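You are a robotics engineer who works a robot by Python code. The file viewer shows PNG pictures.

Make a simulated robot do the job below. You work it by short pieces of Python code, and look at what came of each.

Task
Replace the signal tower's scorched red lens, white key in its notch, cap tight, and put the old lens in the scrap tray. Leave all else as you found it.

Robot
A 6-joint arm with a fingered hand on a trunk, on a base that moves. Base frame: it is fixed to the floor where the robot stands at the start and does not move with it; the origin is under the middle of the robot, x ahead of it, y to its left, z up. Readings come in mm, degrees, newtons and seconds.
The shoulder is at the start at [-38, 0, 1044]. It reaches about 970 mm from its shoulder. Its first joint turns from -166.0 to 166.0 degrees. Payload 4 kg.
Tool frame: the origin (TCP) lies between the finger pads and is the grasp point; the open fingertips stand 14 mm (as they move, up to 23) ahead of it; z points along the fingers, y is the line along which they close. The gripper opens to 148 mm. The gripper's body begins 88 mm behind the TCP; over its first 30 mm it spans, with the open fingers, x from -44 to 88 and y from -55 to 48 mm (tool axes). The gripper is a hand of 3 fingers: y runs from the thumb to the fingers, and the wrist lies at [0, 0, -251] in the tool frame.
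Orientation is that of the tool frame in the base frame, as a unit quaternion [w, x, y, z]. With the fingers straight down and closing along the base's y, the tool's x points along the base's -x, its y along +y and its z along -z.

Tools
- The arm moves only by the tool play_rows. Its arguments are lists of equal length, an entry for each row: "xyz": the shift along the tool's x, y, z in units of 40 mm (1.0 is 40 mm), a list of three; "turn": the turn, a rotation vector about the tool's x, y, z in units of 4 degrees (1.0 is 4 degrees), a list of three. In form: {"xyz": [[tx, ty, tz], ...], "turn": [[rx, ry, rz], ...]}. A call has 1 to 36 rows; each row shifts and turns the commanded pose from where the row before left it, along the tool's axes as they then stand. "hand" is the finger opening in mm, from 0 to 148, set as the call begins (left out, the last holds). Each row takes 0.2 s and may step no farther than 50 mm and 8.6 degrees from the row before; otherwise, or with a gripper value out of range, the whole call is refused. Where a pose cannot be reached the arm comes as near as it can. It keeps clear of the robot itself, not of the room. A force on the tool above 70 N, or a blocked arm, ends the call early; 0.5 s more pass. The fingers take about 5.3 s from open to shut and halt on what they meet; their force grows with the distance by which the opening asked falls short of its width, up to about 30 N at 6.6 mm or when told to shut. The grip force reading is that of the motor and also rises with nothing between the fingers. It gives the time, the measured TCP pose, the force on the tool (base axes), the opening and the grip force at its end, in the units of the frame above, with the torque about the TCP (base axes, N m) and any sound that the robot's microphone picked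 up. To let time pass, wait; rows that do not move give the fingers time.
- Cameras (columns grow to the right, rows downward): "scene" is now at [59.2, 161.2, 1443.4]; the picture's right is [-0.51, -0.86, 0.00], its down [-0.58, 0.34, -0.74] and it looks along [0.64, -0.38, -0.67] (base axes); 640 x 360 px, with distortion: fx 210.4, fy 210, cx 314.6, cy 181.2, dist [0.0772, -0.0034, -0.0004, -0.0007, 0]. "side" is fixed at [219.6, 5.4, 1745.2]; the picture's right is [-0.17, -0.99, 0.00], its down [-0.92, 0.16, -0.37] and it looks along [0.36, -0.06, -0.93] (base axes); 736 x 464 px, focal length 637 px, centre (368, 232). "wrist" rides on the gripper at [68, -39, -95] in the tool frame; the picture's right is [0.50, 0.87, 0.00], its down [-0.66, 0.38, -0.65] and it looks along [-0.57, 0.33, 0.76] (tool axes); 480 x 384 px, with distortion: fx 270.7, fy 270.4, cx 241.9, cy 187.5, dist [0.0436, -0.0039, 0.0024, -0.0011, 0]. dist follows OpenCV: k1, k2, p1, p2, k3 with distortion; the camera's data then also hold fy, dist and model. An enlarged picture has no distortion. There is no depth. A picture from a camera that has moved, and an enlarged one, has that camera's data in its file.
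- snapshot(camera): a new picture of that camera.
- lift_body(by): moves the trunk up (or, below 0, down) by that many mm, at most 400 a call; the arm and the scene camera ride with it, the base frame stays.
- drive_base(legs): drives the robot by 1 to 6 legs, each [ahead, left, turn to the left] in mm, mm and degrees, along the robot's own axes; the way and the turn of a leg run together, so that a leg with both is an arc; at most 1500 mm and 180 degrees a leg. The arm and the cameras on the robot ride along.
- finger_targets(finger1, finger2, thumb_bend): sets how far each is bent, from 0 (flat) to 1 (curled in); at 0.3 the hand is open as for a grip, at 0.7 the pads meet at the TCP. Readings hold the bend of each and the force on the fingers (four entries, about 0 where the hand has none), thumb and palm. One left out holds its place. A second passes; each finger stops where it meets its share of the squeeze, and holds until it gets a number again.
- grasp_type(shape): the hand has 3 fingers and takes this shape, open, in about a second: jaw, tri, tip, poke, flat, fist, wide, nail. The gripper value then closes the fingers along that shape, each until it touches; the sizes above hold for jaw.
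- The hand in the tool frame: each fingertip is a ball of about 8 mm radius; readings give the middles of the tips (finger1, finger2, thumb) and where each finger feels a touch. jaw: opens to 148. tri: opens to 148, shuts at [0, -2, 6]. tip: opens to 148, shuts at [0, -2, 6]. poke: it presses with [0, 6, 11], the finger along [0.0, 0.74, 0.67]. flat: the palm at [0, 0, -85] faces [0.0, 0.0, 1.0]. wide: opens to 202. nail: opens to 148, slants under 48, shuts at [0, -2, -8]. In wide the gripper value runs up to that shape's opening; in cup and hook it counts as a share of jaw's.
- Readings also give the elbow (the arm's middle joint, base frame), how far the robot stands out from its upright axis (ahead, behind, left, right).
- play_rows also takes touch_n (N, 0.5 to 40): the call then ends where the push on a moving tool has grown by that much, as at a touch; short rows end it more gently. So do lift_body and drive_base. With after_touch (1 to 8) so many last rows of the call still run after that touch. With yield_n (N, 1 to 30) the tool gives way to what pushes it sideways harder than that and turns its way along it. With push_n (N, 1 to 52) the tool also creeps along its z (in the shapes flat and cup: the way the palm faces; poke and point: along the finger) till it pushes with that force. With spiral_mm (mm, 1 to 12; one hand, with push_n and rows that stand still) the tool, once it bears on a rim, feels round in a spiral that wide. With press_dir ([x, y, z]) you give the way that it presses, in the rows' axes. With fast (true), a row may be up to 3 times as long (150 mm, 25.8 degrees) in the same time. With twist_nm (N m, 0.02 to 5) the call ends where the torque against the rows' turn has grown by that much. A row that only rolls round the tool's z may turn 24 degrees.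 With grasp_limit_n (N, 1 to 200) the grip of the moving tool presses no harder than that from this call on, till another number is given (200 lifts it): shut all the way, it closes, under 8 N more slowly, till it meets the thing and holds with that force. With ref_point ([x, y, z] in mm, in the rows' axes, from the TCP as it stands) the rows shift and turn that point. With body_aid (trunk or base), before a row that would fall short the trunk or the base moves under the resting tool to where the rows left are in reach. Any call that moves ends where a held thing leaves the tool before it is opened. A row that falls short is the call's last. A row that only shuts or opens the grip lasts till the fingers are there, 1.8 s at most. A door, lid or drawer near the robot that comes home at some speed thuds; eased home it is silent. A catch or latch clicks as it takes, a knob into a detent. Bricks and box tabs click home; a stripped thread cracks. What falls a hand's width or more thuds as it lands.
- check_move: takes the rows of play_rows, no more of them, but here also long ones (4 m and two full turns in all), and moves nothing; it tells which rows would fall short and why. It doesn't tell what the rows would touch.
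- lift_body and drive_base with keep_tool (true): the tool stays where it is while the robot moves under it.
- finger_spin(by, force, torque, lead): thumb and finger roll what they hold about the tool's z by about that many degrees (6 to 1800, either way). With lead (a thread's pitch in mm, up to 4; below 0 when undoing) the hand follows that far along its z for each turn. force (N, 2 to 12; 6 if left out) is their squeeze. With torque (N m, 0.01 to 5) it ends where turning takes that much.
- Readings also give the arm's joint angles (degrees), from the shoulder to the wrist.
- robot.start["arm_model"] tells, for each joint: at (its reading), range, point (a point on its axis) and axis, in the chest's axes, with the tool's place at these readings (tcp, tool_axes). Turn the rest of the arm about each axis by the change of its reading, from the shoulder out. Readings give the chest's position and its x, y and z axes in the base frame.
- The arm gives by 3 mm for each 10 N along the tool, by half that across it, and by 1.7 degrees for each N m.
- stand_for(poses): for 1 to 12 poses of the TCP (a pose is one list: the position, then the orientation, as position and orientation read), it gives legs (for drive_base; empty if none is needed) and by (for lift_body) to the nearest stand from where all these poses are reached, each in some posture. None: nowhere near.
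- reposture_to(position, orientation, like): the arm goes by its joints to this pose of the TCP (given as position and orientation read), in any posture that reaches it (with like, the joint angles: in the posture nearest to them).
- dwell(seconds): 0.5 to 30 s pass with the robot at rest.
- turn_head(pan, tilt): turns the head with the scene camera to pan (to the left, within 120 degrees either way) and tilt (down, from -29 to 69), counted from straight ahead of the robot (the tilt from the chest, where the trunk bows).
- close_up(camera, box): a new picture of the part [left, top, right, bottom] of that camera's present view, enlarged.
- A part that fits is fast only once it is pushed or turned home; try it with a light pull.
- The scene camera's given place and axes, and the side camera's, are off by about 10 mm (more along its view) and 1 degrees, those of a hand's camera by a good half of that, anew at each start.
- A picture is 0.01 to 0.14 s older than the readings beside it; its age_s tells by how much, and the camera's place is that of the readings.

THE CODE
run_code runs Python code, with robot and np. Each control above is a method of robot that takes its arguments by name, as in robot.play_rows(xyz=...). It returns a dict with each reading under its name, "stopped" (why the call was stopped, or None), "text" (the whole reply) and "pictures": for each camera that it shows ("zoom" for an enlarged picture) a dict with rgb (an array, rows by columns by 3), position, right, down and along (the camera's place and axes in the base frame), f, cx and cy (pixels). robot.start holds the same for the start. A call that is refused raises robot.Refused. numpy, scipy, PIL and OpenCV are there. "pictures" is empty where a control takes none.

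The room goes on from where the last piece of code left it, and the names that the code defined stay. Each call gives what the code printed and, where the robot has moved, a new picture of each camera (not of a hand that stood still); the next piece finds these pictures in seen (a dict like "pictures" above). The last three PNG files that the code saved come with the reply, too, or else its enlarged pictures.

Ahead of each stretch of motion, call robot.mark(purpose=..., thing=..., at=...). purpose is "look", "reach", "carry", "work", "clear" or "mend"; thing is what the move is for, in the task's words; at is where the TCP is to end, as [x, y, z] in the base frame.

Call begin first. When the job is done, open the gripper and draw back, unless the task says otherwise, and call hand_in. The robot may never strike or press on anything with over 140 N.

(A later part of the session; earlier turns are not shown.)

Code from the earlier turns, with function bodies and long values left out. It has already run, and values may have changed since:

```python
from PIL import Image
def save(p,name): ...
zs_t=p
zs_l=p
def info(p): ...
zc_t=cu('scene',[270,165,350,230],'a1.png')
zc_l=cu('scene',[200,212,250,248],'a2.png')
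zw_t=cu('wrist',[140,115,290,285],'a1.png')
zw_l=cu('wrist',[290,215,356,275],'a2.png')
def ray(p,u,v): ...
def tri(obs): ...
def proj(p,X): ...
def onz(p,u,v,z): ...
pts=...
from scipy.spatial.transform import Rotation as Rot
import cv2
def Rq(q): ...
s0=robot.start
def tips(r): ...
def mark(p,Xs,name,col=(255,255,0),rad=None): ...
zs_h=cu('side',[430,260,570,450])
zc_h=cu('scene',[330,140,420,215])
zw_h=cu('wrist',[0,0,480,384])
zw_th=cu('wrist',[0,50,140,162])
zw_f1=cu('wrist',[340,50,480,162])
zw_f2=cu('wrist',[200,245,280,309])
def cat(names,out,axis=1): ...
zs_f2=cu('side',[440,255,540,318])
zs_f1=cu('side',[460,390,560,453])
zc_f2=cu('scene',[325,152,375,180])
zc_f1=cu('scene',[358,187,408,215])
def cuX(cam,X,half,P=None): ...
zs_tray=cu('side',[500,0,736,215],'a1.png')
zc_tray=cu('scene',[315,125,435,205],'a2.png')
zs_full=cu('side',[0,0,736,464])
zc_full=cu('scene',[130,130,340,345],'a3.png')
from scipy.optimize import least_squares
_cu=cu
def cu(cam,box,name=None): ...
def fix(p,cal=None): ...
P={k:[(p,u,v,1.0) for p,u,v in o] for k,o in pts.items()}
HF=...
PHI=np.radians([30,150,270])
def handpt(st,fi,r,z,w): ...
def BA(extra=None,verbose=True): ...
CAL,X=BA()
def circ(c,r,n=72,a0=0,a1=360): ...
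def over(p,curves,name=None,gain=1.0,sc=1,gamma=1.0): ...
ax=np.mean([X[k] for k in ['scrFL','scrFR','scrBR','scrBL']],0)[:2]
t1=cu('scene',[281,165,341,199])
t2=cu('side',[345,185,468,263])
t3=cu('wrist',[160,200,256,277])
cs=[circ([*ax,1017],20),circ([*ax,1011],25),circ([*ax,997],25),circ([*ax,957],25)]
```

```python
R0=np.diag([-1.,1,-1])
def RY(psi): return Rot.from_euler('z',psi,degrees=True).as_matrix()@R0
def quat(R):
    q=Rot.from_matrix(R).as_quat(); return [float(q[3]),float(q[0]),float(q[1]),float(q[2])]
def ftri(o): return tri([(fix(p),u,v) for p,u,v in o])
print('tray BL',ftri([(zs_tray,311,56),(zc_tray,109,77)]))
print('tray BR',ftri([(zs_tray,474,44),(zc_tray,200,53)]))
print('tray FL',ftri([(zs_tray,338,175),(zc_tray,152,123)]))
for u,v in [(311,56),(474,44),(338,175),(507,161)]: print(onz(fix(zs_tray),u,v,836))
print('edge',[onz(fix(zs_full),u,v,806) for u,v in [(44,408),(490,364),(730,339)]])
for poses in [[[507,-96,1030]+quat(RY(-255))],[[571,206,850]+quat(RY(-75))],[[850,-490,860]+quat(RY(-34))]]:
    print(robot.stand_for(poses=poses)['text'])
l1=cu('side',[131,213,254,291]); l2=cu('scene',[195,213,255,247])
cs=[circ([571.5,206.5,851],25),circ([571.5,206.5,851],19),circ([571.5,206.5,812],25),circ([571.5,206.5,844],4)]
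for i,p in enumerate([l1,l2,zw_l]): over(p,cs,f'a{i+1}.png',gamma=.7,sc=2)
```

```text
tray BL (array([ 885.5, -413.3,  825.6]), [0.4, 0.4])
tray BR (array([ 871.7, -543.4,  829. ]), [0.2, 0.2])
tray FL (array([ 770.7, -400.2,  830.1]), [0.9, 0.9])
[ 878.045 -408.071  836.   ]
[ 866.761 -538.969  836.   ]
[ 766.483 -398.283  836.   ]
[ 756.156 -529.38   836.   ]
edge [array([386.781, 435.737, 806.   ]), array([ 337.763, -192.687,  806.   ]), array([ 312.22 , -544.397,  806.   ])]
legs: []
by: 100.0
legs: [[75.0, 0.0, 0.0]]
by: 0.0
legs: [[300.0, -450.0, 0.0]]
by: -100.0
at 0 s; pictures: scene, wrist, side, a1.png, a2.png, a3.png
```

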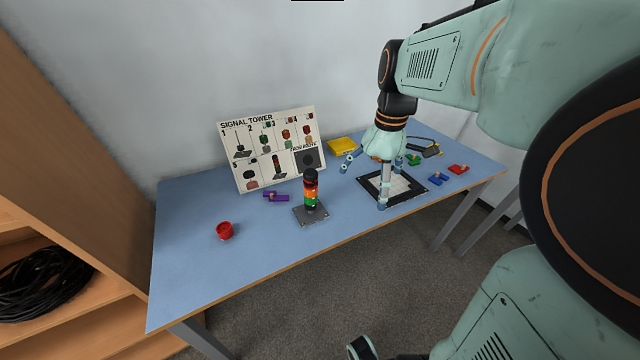

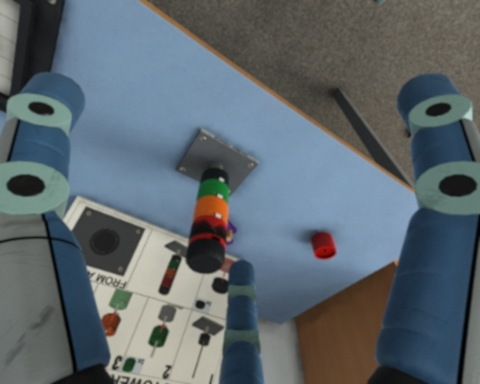

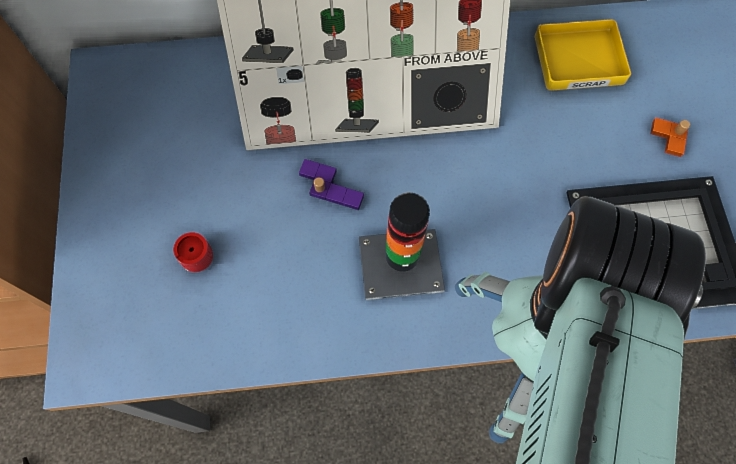

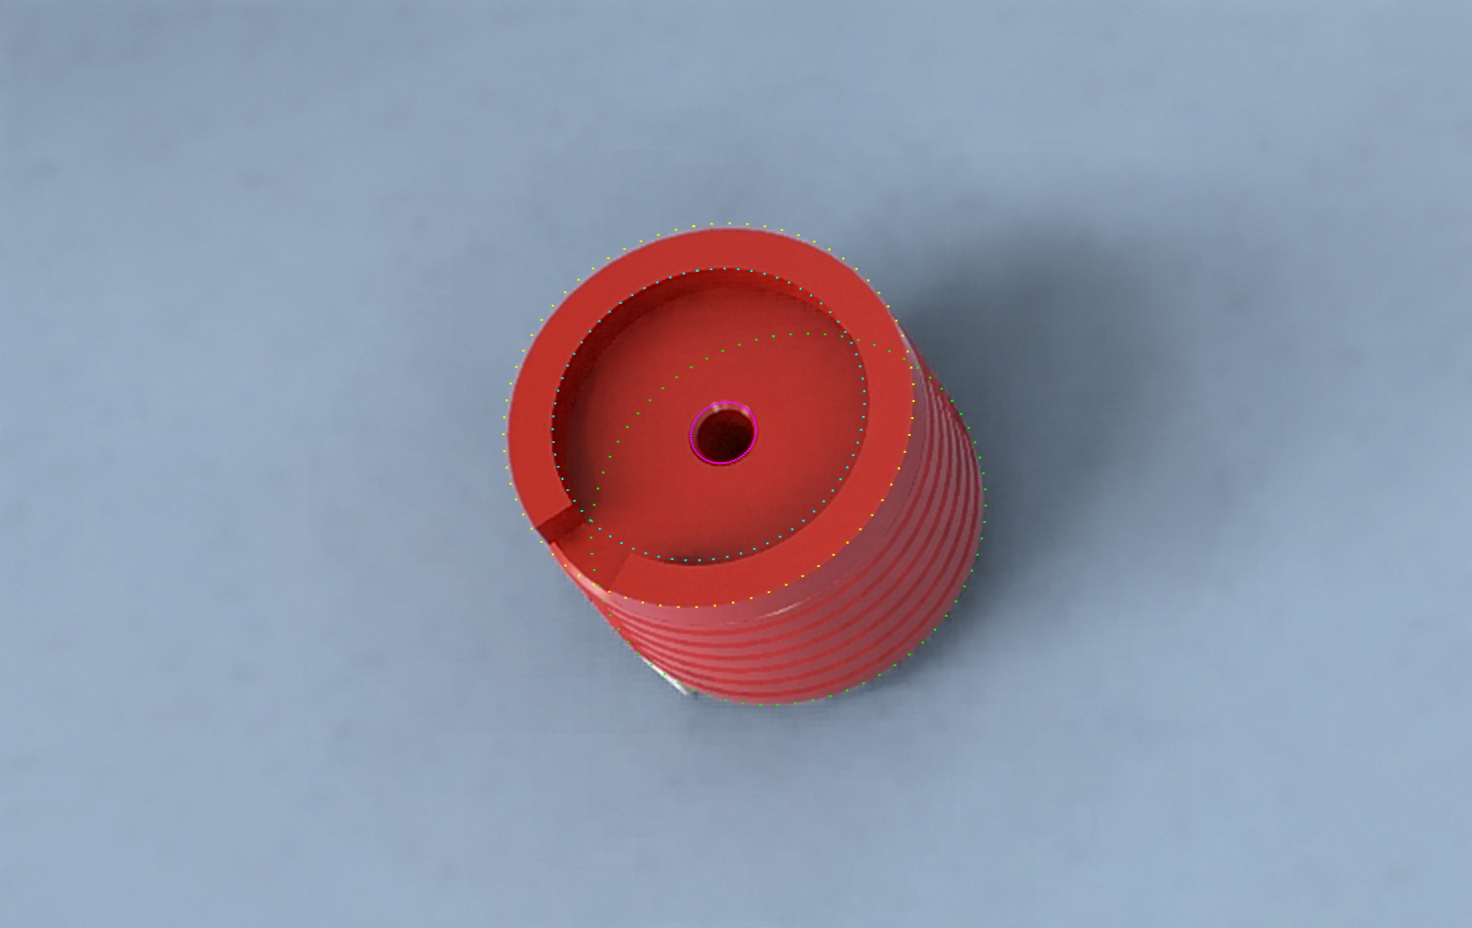

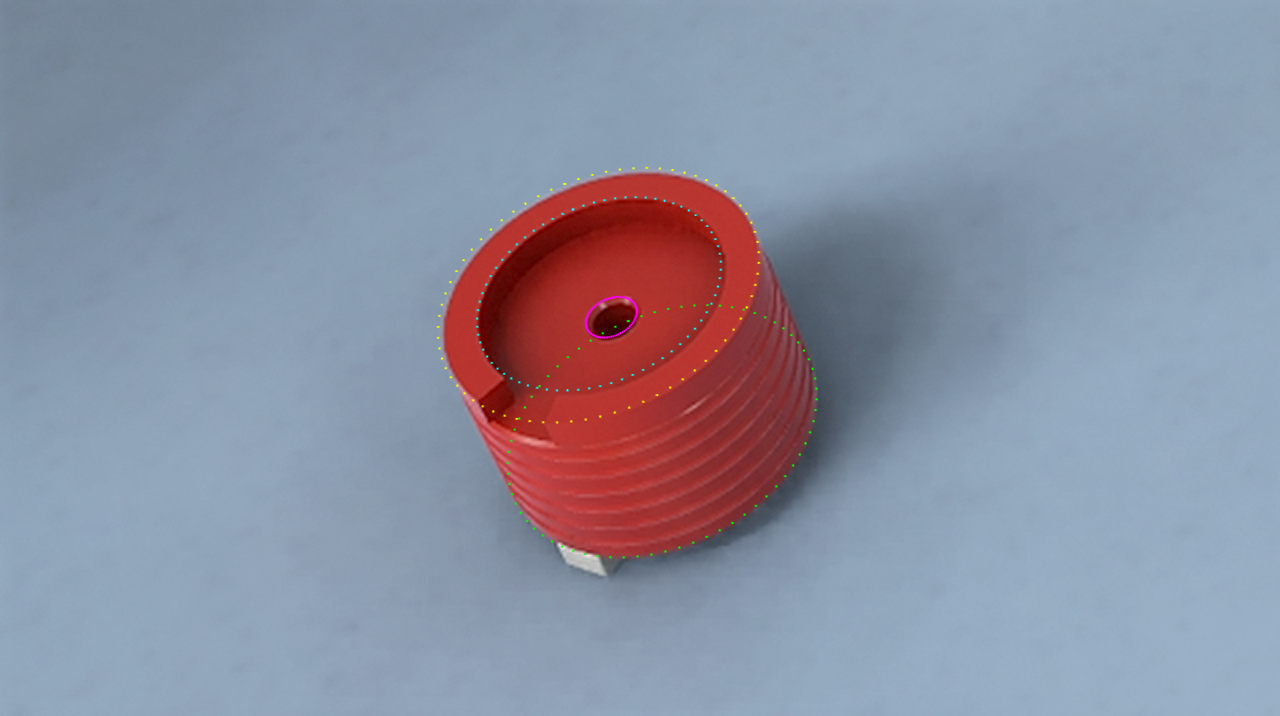

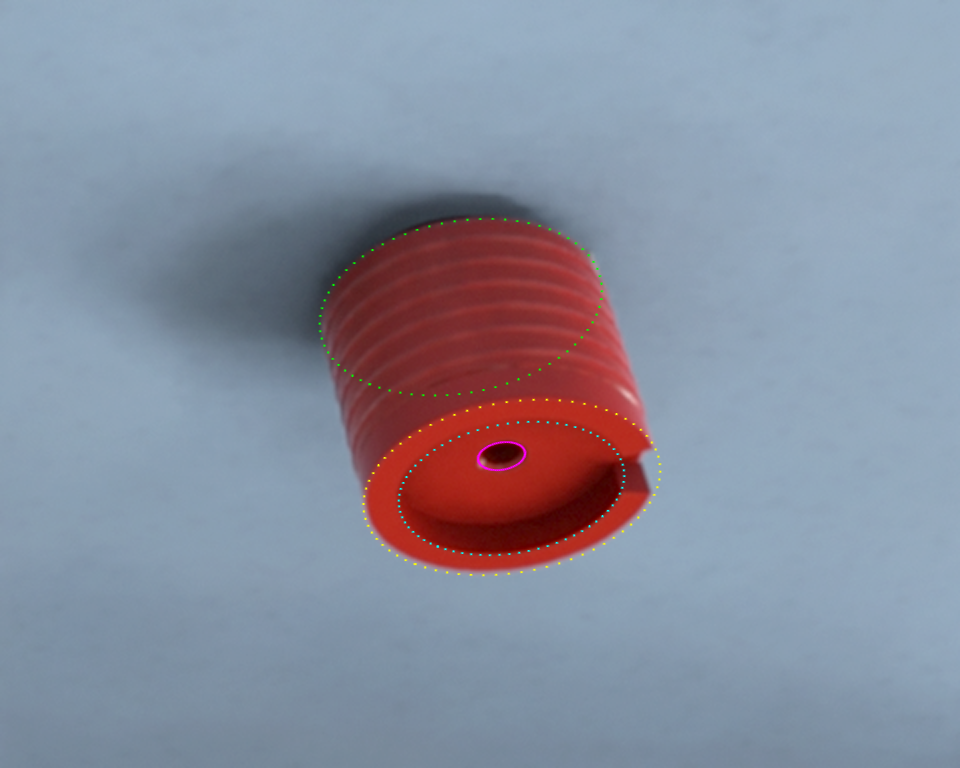

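```python
from scipy.spatial.transform import Slerp
cur=s0
LOG=[]
def yaw(st):
    R=Rq(st['orientation'])@R0.T; return np.degrees(np.arctan2(R[1,0],R[0,0]))
def rows_from(poses,st=None):
    st=st or cur
    p=np.array(st['position'],float); R=Rq(st['orientation']); xyz=[];turn=[]
    for p2,R2 in poses:
        xyz.append((R.T@(np.array(p2)-p)/40).tolist()); turn.append((np.degrees(Rot.from_matrix(R.T@R2).as_rotvec())/4).tolist())
        p=np.array(p2,float);R=R2
    return xyz,turn
def show(r):
    print('t',r['time'],'pos',r['position'],'yaw %.1f'%yaw(r),'z-axis',Rq(r['orientation'])[:,2].round(4),'F',r['contact_force'],'M',r['wrist_torque'],'gap',r['finger_gap'],'grip',r['grasp_force'],'stopped',r['stopped'])
    print('   J',r['joint angles'],'tips',r['fingertips'],'ff',r['finger forces'])
def play(poses,full=False,**kw):
    global cur
    xyz,turn=rows_from(poses)
    r=robot.play_rows(xyz=xyz,turn=turn,**kw); cur=r; LOG.append(r)
    print(r['text']) if full else show(r)
    return r
def raw(xyz,turn=None,full=False,**kw):
    global cur
    turn=turn if turn is not None else [[0,0,0]]*len(xyz)
    r=robot.play_rows(xyz=(np.array(xyz,float)/40).tolist(),turn=(np.array(turn,float)/4).tolist(),**kw); cur=r; LOG.append(r)
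    print(r['text']) if full else show(r)
    return r
def check(poses):
    xyz,turn=rows_from(poses); print(robot.check_move(xyz=xyz,turn=turn)['text'])
def ease(n,a=0.2):
    t=(np.arange(n)+.5)/n; v=np.minimum(1,np.minimum(t,1-t)/a) if a else np.ones(n); s=np.cumsum(v); return s/s[-1]
def bez(pts,s):
    pts=np.array(pts,float); t=np.linspace(0,1,400)[:,None]; from scipy.special import comb
    n=len(pts)-1; C=sum(comb(n,i)*t**i*(1-t)**(n-i)*pts[i] for i in range(n+1))
    L=np.r_[0,np.cumsum(np.linalg.norm(np.diff(C,axis=0),axis=1))]; L/=max(L[-1],1e-9)
    return np.stack([np.interp(s,L,C[:,k]) for k in range(3)],1)
def path(pts,psi0,psi1,n,a=0.2):
    s=ease(n,a); return [(p,RY(psi0+(psi1-psi0)*t)) for p,t in zip(bez(pts,s),s)]
pa=path([cur['position'],[480,-105,1110],[507,-96,1060]],0,-258,34,0.08)
check(pa)
check(path([cur['position'],[571,206,1000],[571,206,845]],0,-75,12,0))
check(path([cur['position'],[815,-465,1000],[815,-465,850]],0,-34,12,0))
```

```text
every row is in reach
fingertips at the last pose, as now bent (base frame): [[482.0, -174.0, 1054.0], [452.0, -35.0, 1054.0], [587.0, -79.0, 1054.0]]
every row is in reach
fingertips at the last pose, as now bent (base frame): [[593.0, 285.0, 839.0], [630.0, 148.0, 839.0], [493.0, 185.0, 839.0]]
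would fall short: row 6, 7, 8, 9, 10, 11, 12 (row 6: the arm is stretched; short by 27.0 mm and 1.0 degrees; no clear posture reaches the last pose from here; it does with the base 450.0 mm ahead and 0.0 to the left; with body_aid the robot looks for a place from which the rows are in reach)
fingertips at the last pose, as now bent (base frame): [[779.0, -392.0, 844.0], [896.0, -471.0, 844.0], [769.0, -534.0, 844.0]]
at 0 s; pictures: scene, wrist, side
```

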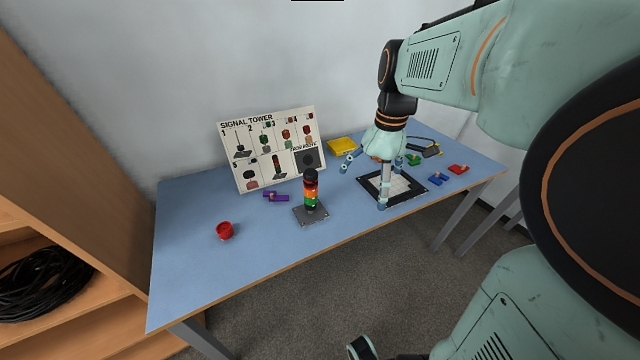

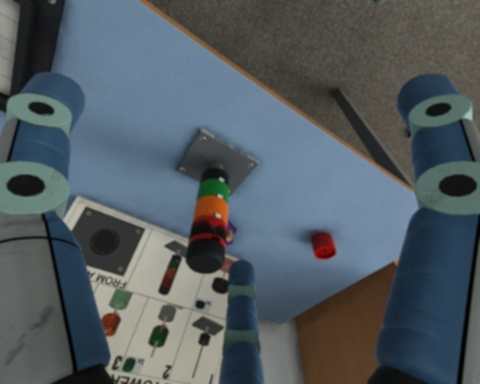

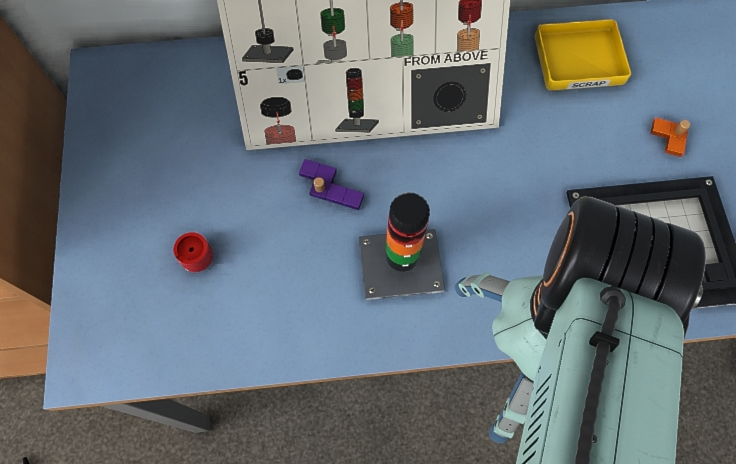

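```python
robot.mark(purpose='reach',thing='cap',at=[507,-96,1020])
s1=play(pa,hand=72,full=True)
w1=cu('wrist',[0,0,480,384]); 
cs=[circ([*ax,1018],20.5),circ([*ax,1011],24.5),circ([*ax,997],25),circ([*ax,957],25),np.array([X[k] for k in ['scrFL','scrFR','scrBR','scrBL']])]
over(w1,cs,'a1.png',gamma=.6,sc=2);
```

```text
time: 7.3
position: [507.6, -95.9, 1059.8]
orientation: [0.0, 0.776, -0.631, 0.0]
contact_force: [-0.1, 0.1, 0.2]
wrist_torque: [0.03, 0.03, -0.03]
finger_gap: 71.3
grasp_force: 0.1
shape: jaw
bend: [0.51, 0.51, 0.51]
finger forces: [0.0, 0.0, 0.1, 0.0, 0.1, 0.0]
fingertips: [[38.1, 22.0, 6.2], [-38.0, 22.2, 5.5], [0.1, -43.7, 6.1]]
joint angles: [11.1, 17.7, 0.0, 76.1, 2.0, 76.0, 156.8]
elbow: [171.0, -27.5, 1355.6]
joints allow a turn about the tool's z of: [10.0, -330.0]
trunk travel left (down, up): [-195.0, 122.0]
robot x, y, heading: [3.5, 1.2, -0.2]
stands out: [586.0, 310.0, 362.0, 260.0]
chest position: [-67.7, -0.2, 1049.4]
chest axes: [[0.9836, 0.0, -0.1806], [0.0, 1.0, 0.0], [0.1806, 0.0, 0.9836]]
head pan, tilt: [-30.5, 42.4]
at 7 s; pictures: scene, wrist, side, a1.png
```

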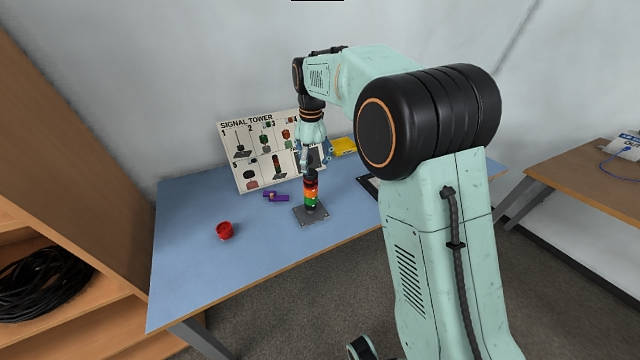

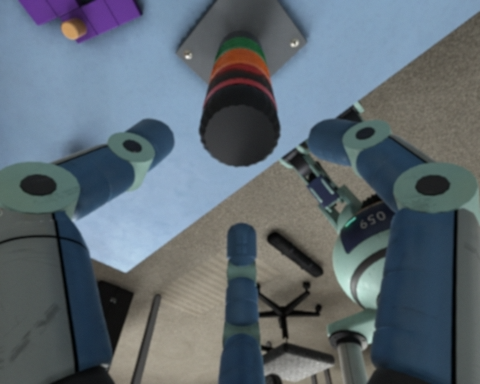

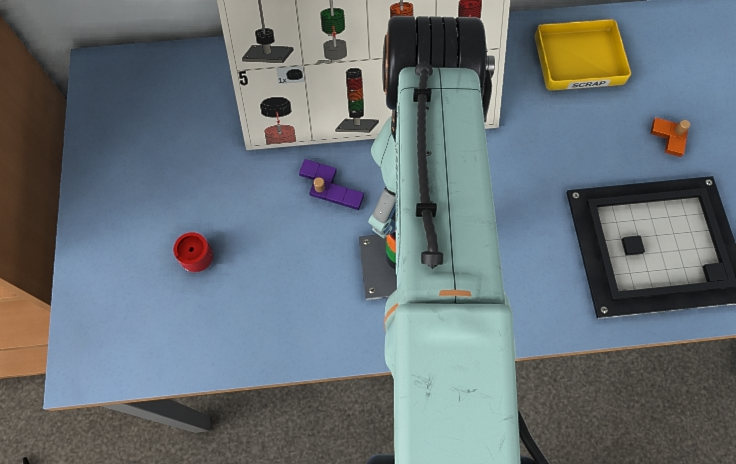

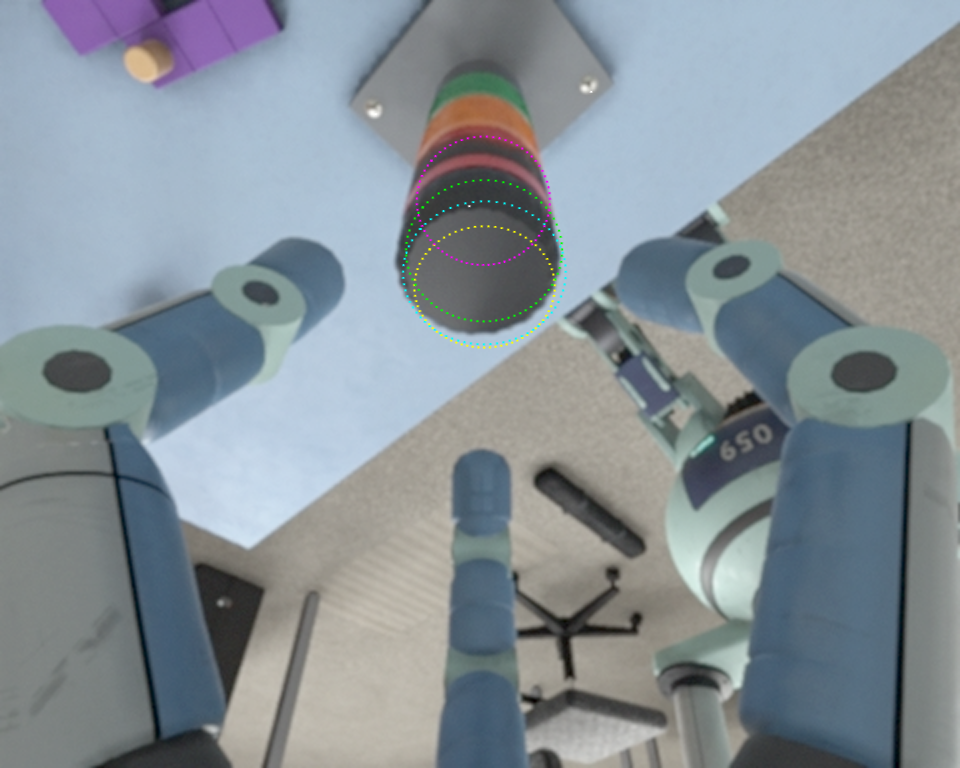

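```python
w1a=cu('wrist',[150,30,330,174]); over(w1a,[tips(s1)],'a1.png',gamma=.55,sc=2)
c1=cu('scene',[270,140,360,191]); over(c1,[tips(s1)],'a2.png',gamma=.6,sc=2)
over(t3,[],'a3.png',gamma=.5,sc=2);
```

```text
at 7 s; pictures: a1.png, a2.png, a3.png
```

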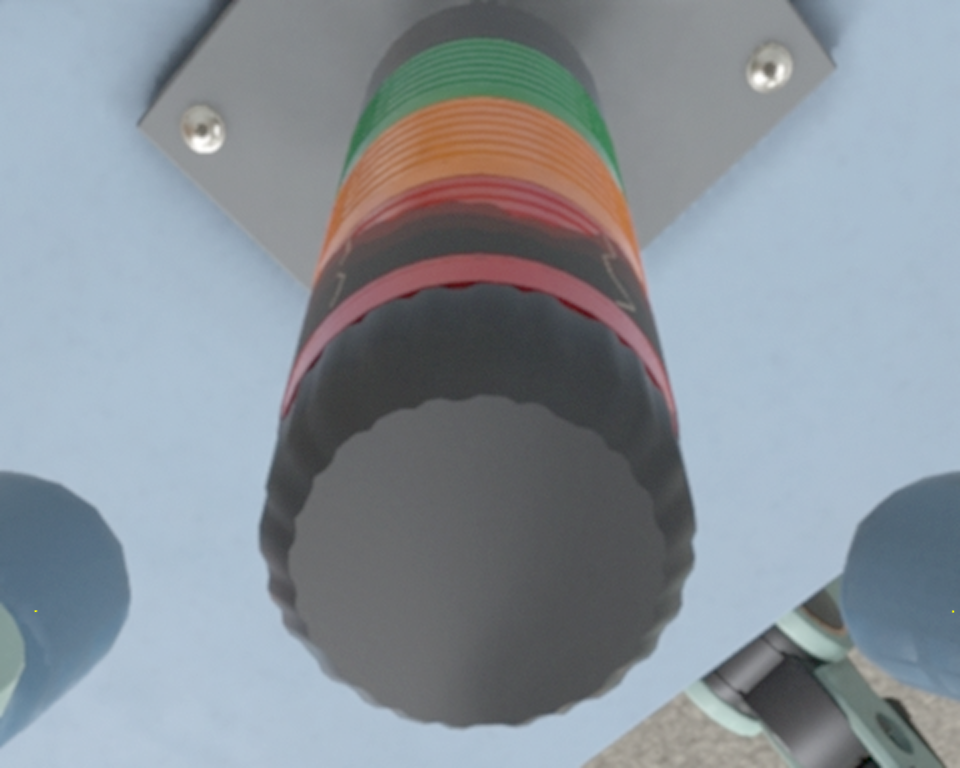

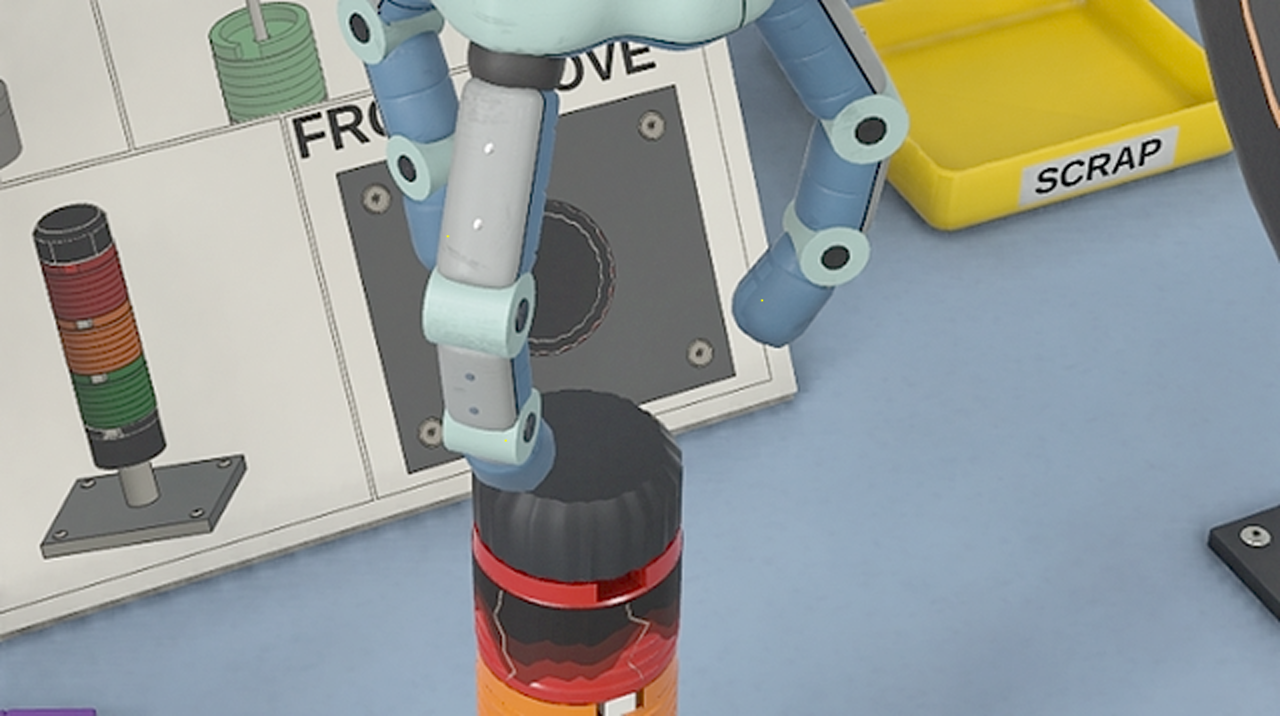

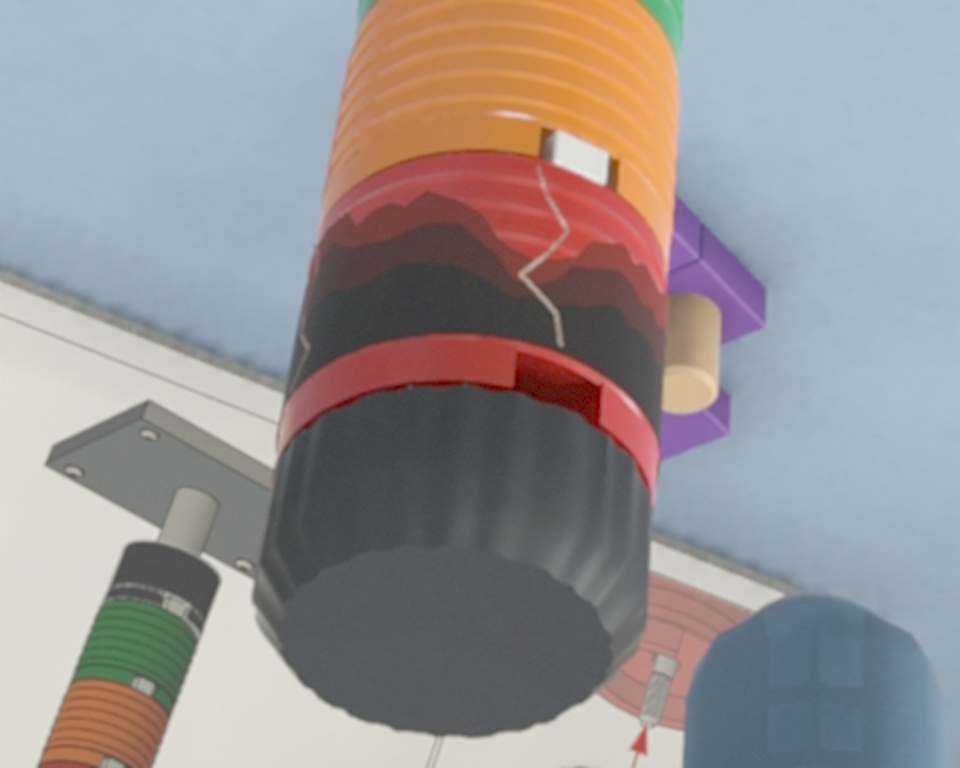

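```python
for p in [zw_t,zw_l,zw_h,zw_th,zw_f1,zw_f2,t3]: p['view']=0
for p in [w1,w1a]: p['view']=1
P['scrBL'].append((w1a,203/2,129/2,1)); P['scrFR'].append((w1a,770/2,68/2,1))
P['knob'].append((w1,72.5,31,1.5)); P['tabFL'].append((w1,124.5,274.5,1))
P['cardTL'].append((c1,188,99,1)); P['cardBL'].append((c1,216,216,1)); P['cardTR'].append((c1,325.5,62.5,1)); P['cardBR'].append((c1,350,176,1)); P['palscr'].append((c1,627.5,268,1))
P.pop('captop',None)
CE=[(w1a,'ct',[(480,396),(400,409),(330,460),(293,545),(294,600),(330,662),(400,706),(480,718),(560,704),(630,655),(664,570),(650,490),(600,435),(545,407)]),
(w1a,'lt',[(480,281),(400,296),(330,342),(290,403),(560,296),(630,346),(670,415)]),
(w1a,'ot',[(480,174),(420,184),(360,218),(545,186),(600,222)]),
(t3,'ct',[(440,546),(370,549),(310,578),(283,625),(300,677),(370,720),(460,735),(550,719),(600,681),(611,645),(580,595),(520,560)]),
(t3,'lt',[(450,384),(380,390),(320,413),(510,391),(620,440)]),
(t3,'ot',[(470,151),(400,163),(345,195),(530,156),(640,202)]),
(t1,'ct',[(625,60),(540,85),(497,145),(530,203),(625,230),(720,202),(758,145),(715,87)]),
(t1,'lt',[(625,351),(540,332),(490,287),(760,310)]),
(t1,'ot',[(625,533),(550,518),(500,485),(750,491)]),
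(t2,'ct',[(770,100),(640,150),(573,280),(640,418),(770,472),(900,435),(980,300),(905,152)])]
HF+=[(w1,130.5,146.5,1,s1,2,'D1',1),(w1,365.5,133.5,1,s1,0,'D1',-1),(w1,38.5,185.5,1,s1,2,'M1',1),(w1,432,186,1,s1,0,'M1',-1),
(c1,417.5,128.5,2,s1,0,'D1',1),(c1,435,65.5,2,s1,0,'M1',1),(c1,265,213,2,s1,1,'D1',-1),(c1,261.5,158,2,s1,1,'M1',-1),(c1,203.5,84,2,s1,2,'D1',-1),(c1,180,14,2,s1,2,'M1',-1),
(w1a,10,290,12,s1,2,'T',0),(w1a,478,290,12,s1,0,'T',0),(w1,241,241,2,s1,1,'T',0),(c1,386,152,4,s1,0,'T',0),(c1,256,225,4,s1,1,'T',0)]
HF=[h for h in HF if not (h[0] is w1 and h[6]=='D1')]
def BA2():
    names=list(P); X0=np.concatenate([tri([(fix(p),u,v) for p,u,v,s in P[k]])[0] for k in names])
    prm={'side':CAL['side'],'scene':CAL['scene'],'wrist':CAL['wrist'],'D':[77,-15,8],'M':[66,-46,9],'D1':[55,-12,8],'M1':[62,-44,9],'ax':[507,-96],'ct':[1018,20.5],'lt':[997,25],'ot':[957,25],'v0':np.zeros(6),'v1':np.zeros(6)}
    for i,k in enumerate(names): prm[k]=X0[3*i:3*i+3]
    idx={};n=0
    for k,v in prm.items(): idx[k]=slice(n,n+len(v)); n+=len(v)
    x0=np.concatenate([np.array(v,float) for v in prm.values()])
    def res(x,show=False):
        g={k:x[s] for k,s in idx.items()}; out=[]; cache={}
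        def F(p,view=True):
            key=(id(p),view)
            if key not in cache:
                e=g[p['cam']]+(g['v%d'%p['view']] if view and 'view' in p else 0); cache[key]=fix(p,{p['cam']:e})
            return cache[key]
        for c,s in [('side',1),('scene',1),('wrist',.55)]: out+=list(g[c]/(s*np.array([7,7,15,.6,.6,.6])))
        for c in ['v0','v1']: out+=list(g[c]/np.array([.3,.3,.3,.07,.07,.07]))
        for k in names:
            for p,u,v,s in P[k]:
                e=(proj(F(p),g[k])-[u,v])/s; out+=list(e)
                if show and abs(e).max()>2: print(k,p['cam'],e.round(1))
        for p,u,v,s,st,fi,kind,sd in HF:
            r_,z_,w_=g[kind] if kind!='T' else (st['finger_gap']/2+8,6,0)
            e=(proj(F(p,False),handpt(st,fi,r_,z_,w_*sd))-[u,v])/s/1.5; out+=list(e)
            if show and abs(e).max()>2: print(kind,fi,p['cam'],e.round(1))
        for p,k,L in CE:
            q=F(p)
            for u,v in L:
                e=(np.linalg.norm(onz(q,u/2,v/2,g[k][0])[:2]-g['ax'])-g[k][1])/.5; out.append(e)
                if show and abs(e)>2: print(k,p['cam'],u,v,round(e,1))
        for k in ['scrFR','scrBR','scrBL']: out.append((g[k][2]-g['scrFL'][2])/.3)
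        out+=list((np.mean([g[k] for k in ['scrFL','scrFR','scrBR','scrBL']],0)[:2]-g['ax'])/.3)
        for k in ['key2','key3']: out+=list((g[k][:2]-g['key1'][:2])/.5)
        out.append((g['tabFL'][2]-g['tabBL'][2])/.5); out.append((g['lt'][1]-g['ot'][1])/.2)
        out.append((g['palscr'][2]-g['scrFL'][2])/4); out.append((g['scrFL'][2]-g['tabFL'][2]-9)/3)
        return g if show else np.array(out)
    sol=least_squares(res,x0,loss='soft_l1',f_scale=2); g=res(sol.x,True)
    sd=np.sqrt(np.diag(np.linalg.inv(sol.jac.T@sol.jac))); print(sol.cost)
    for k in g: print(k,g[k].round(2),sd[idx[k]].round(2))
    return g
G=BA2()
CAL={c:G[c] for c in CAL}
```

```text
M 2 wrist [-2.3 -0.2]
M1 2 wrist [4.5 0.3]
M1 0 wrist [3.2 0.2]
ot wrist 640 202 2.5
lt scene 760 310 2.1
46.358032793306975
side [-2.49 10.44  9.33 -0.12  0.2   0.21] [1.33 1.33 1.95 0.1  0.09 0.11]
scene [  3.69  -5.01 -26.34  -0.09   0.28  -0.78] [1.43 1.46 1.7  0.12 0.12 0.1 ]
wrist [-0.15 -2.91 -8.39  0.5  -0.11 -0.09] [0.33 0.72 0.93 0.11 0.1  0.1 ]
D [ 78.   -15.52   7.94] [0.32 1.12 0.37]
M [ 66.32 -47.36   8.51] [0.29 1.11 0.4 ]
D1 [ 55.85 -10.33   7.18] [1.1  1.56 1.29]
M1 [ 63.68 -44.8   10.15] [0.65 1.3  0.91]
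ax [510.69 -97.04] [0.42 0.34]
ct [1015.11   20.68] [1.09 0.1 ]
lt [993.87  24.95] [1.14 0.25]
ot [953.46  25.03] [1.2  0.27]
v0 [-0.16 -0.12  0.01  0.03 -0.02  0.01] [0.29 0.28 0.29 0.06 0.06 0.07]
v1 [-0.15  0.18  0.06 -0.02 -0.02 -0.  ] [0.29 0.31 0.29 0.06 0.07 0.07]
scrFL [475.24 -45.23 808.79] [0.58 0.54 1.61]
scrFR [ 468.13 -143.48  808.8 ] [0.52 0.5  1.62]
scrBR [ 546.46 -148.71  808.79] [0.69 0.6  1.63]
scrBL [553.22 -50.77 808.8 ] [0.67 0.55 1.64]
key3 [486.11 -95.25 949.93] [0.62 0.43 1.41]
key2 [486.06 -95.37 910.05] [0.64 0.46 1.51]
key1 [486.07 -95.31 870.12] [0.61 0.45 1.62]
lenshole [577.51 210.67 835.13] [1.2  1.03 1.93]
tabFL [388.28 443.43 798.75] [1.55 2.06 2.63]
tabBL [1005.94  400.43  798.74] [4.17 2.74 2.67]
palscr [ 573.83 -393.06  808.34] [1.64 1.7  2.68]
cardTR [ 771.94 -273.73  894.67] [2.31 1.5  2.74]
cardBR [ 731.6  -271.1   825.12] [2.26 1.53 3.01]
knob [656.83   6.28 829.94] [1.58 0.96 2.95]
cardTL [ 781.07 -173.45  894.1 ] [1.88 0.98 2.15]
cardBL [ 740.85 -170.83  822.57] [1.84 0.97 2.38]
at 7 s; pictures: none, as the robot has not moved
```

```python
ax=G['ax'].copy()
robot.mark(purpose='reach',thing='cap',at=[510.7,-97,1008.5])
play(path([cur['position'],[*ax,1045],[*ax,1008.5]],-258,-264,7,0.3),hand=60)
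s2=raw([[0,0,0]],hand=0,full=True)
w2=cu('wrist',[120,70,360,262]); c2=cu('scene',[270,150,360,201])
cs=[circ([*ax,1015],20.7),circ([*ax,993.7],25),circ([*ax,953.6],25),tips(s2)]
over(w2,cs,'a1.png',gamma=.6,sc=2);over(c2,cs,'a2.png',gamma=.6,sc=2);
```

```text
t 9.0 pos [510.2, -97.2, 1009.7] yaw 96.2 z-axis [-0.006 -0.    -1.   ] F [0.3, 0.2, -0.4] M [0.03, 0.01, -0.02] gap 59.9 grip 0.0 stopped None
   J [11.0, 20.0, 0.0, 80.8, 2.1, 69.2, 162.3] tips [[32.3, 18.7, 6.1], [-33.3, 19.5, 6.9], [0.4, -37.5, 6.5]] ff [0.0, 0.0, 0.0, 0.0, 0.1, 0.1]
time: 10.4
position: [511.0, -97.6, 1007.2]
orientation: [0.001, 0.744, -0.668, -0.002]
contact_force: [1.2, 0.8, -0.6]
mean force: [0.2, 0.17, 0.19]
wrist_torque: [0.02, 0.03, -0.01]
finger_gap: 44.2
grasp_force: 30.4
shape: jaw
bend: [0.59, 0.59, 0.58]
finger forces: [25.5, 26.5, 0.0, 0.1, 27.7, 0.0]
fingertips: [[24.6, 14.9, 5.4], [-24.7, 15.2, 5.1], [-0.5, -28.5, 4.8]]
touch: [[20.9, 13.3, 4.9], [-21.7, 13.3, 4.2], [1.1, -24.3, 5.9]]
joint angles: [11.0, 20.0, 0.0, 80.9, 2.1, 69.1, 162.2]
elbow: [182.2, -30.5, 1346.6]
joints allow a turn about the tool's z of: [10.0, -330.0]
trunk travel left (down, up): [-195.0, 122.0]
robot x, y, heading: [3.5, 1.2, -0.2]
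stands out: [582.0, 310.0, 362.0, 260.0]
chest position: [-67.6, -0.2, 1049.4]
chest axes: [[0.9835, 0.0, -0.1807], [0.0, 1.0, 0.0], [0.1807, 0.0, 0.9835]]
head pan, tilt: [-30.5, 42.4]
at 10 s; pictures: scene, wrist, side, a1.png, a2.png
```

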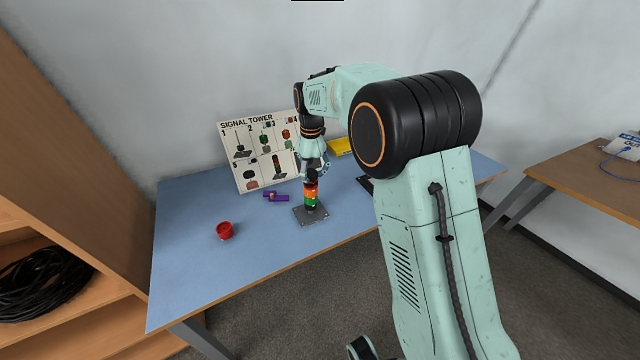

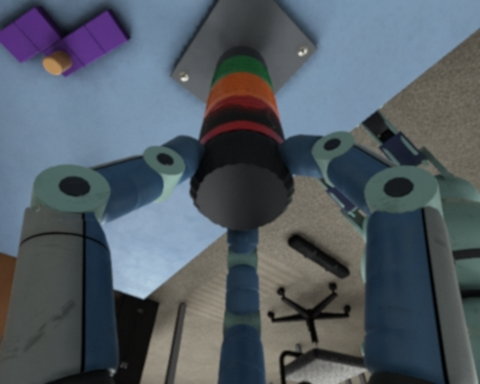

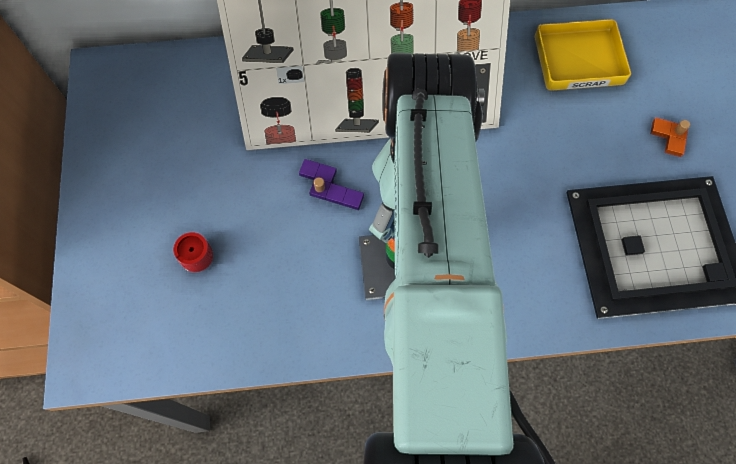

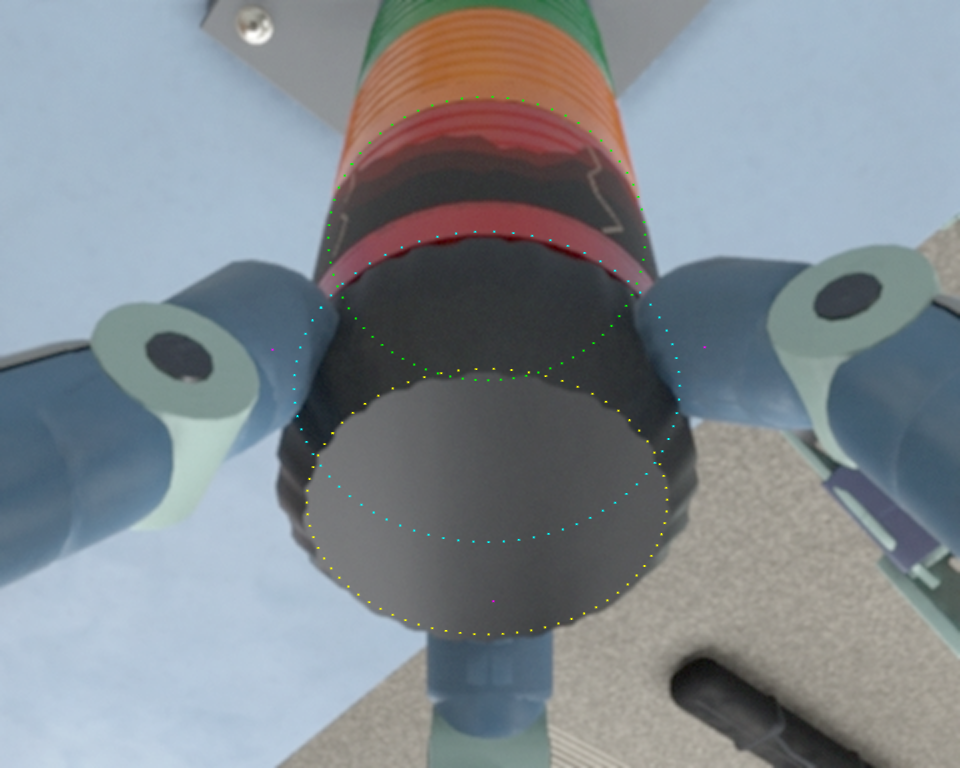

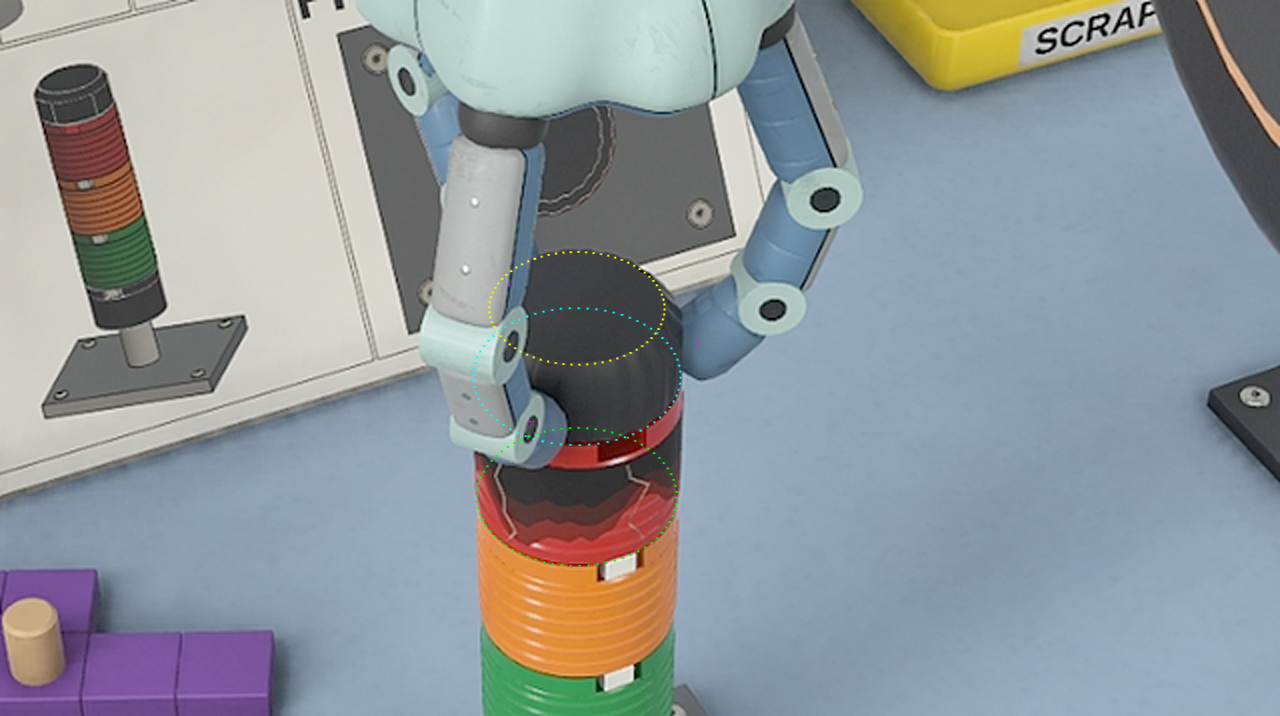

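```python
robot.mark(purpose='work',thing='cap',at=[510.7,-97,1012])
ang=[4,8,12]+[16]*18+[10]
print(sum(ang))
s3=raw([[0,0,0]]*len(ang),[[0,0,-a] for a in ang],push_n=2,press_dir=[0,0,-1],twist_nm=1.8,full=True)
w3=cu('wrist',[120,70,360,262]); c3=cu('scene',[270,150,360,201])
cs=[circ([*ax,1015],20.7),circ([*ax,993.7],25),circ([*ax,953.6],25),tips(s3)]
over(w3,cs,'a1.png',gamma=.6,sc=2);over(c3,cs,'a2.png',gamma=.6,sc=2);
```

```text
322
time: 15.4
position: [509.5, -98.4, 1009.5]
orientation: [0.001, -0.487, 0.873, 0.0]
contact_force: [-2.1, 0.2, -0.6]
wrist_torque: [0.06, 0.05, -0.05]
finger_gap: 44.5
grasp_force: 29.6
shape: jaw
bend: [0.59, 0.59, 0.58]
finger forces: [26.6, 28.3, 0.0, 0.1, 27.1, 0.0]
fingertips: [[24.1, 13.5, 5.6], [-25.9, 14.7, 4.6], [-0.5, -28.5, 4.8]]
touch: [[19.6, 11.8, 5.0], [-22.1, 11.4, 4.8], [-0.2, -24.1, 5.7]]
joint angles: [11.1, 19.7, 0.0, 81.2, 2.2, 68.8, -160.0]
elbow: [176.3, -29.7, 1350.1]
joints allow a turn about the tool's z of: [330.0, -10.0]
trunk travel left (down, up): [-195.0, 122.0]
robot x, y, heading: [3.5, 1.2, -0.2]
stands out: [575.0, 310.0, 361.0, 260.0]
chest position: [-67.6, -0.4, 1049.4]
chest axes: [[0.9835, 0.0001, -0.1807], [0.0, 1.0, 0.0002], [0.1807, -0.0002, 0.9835]]
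head pan, tilt: [-30.5, 42.4]
at 15 s; pictures: scene, wrist, side, a1.png, a2.png
```

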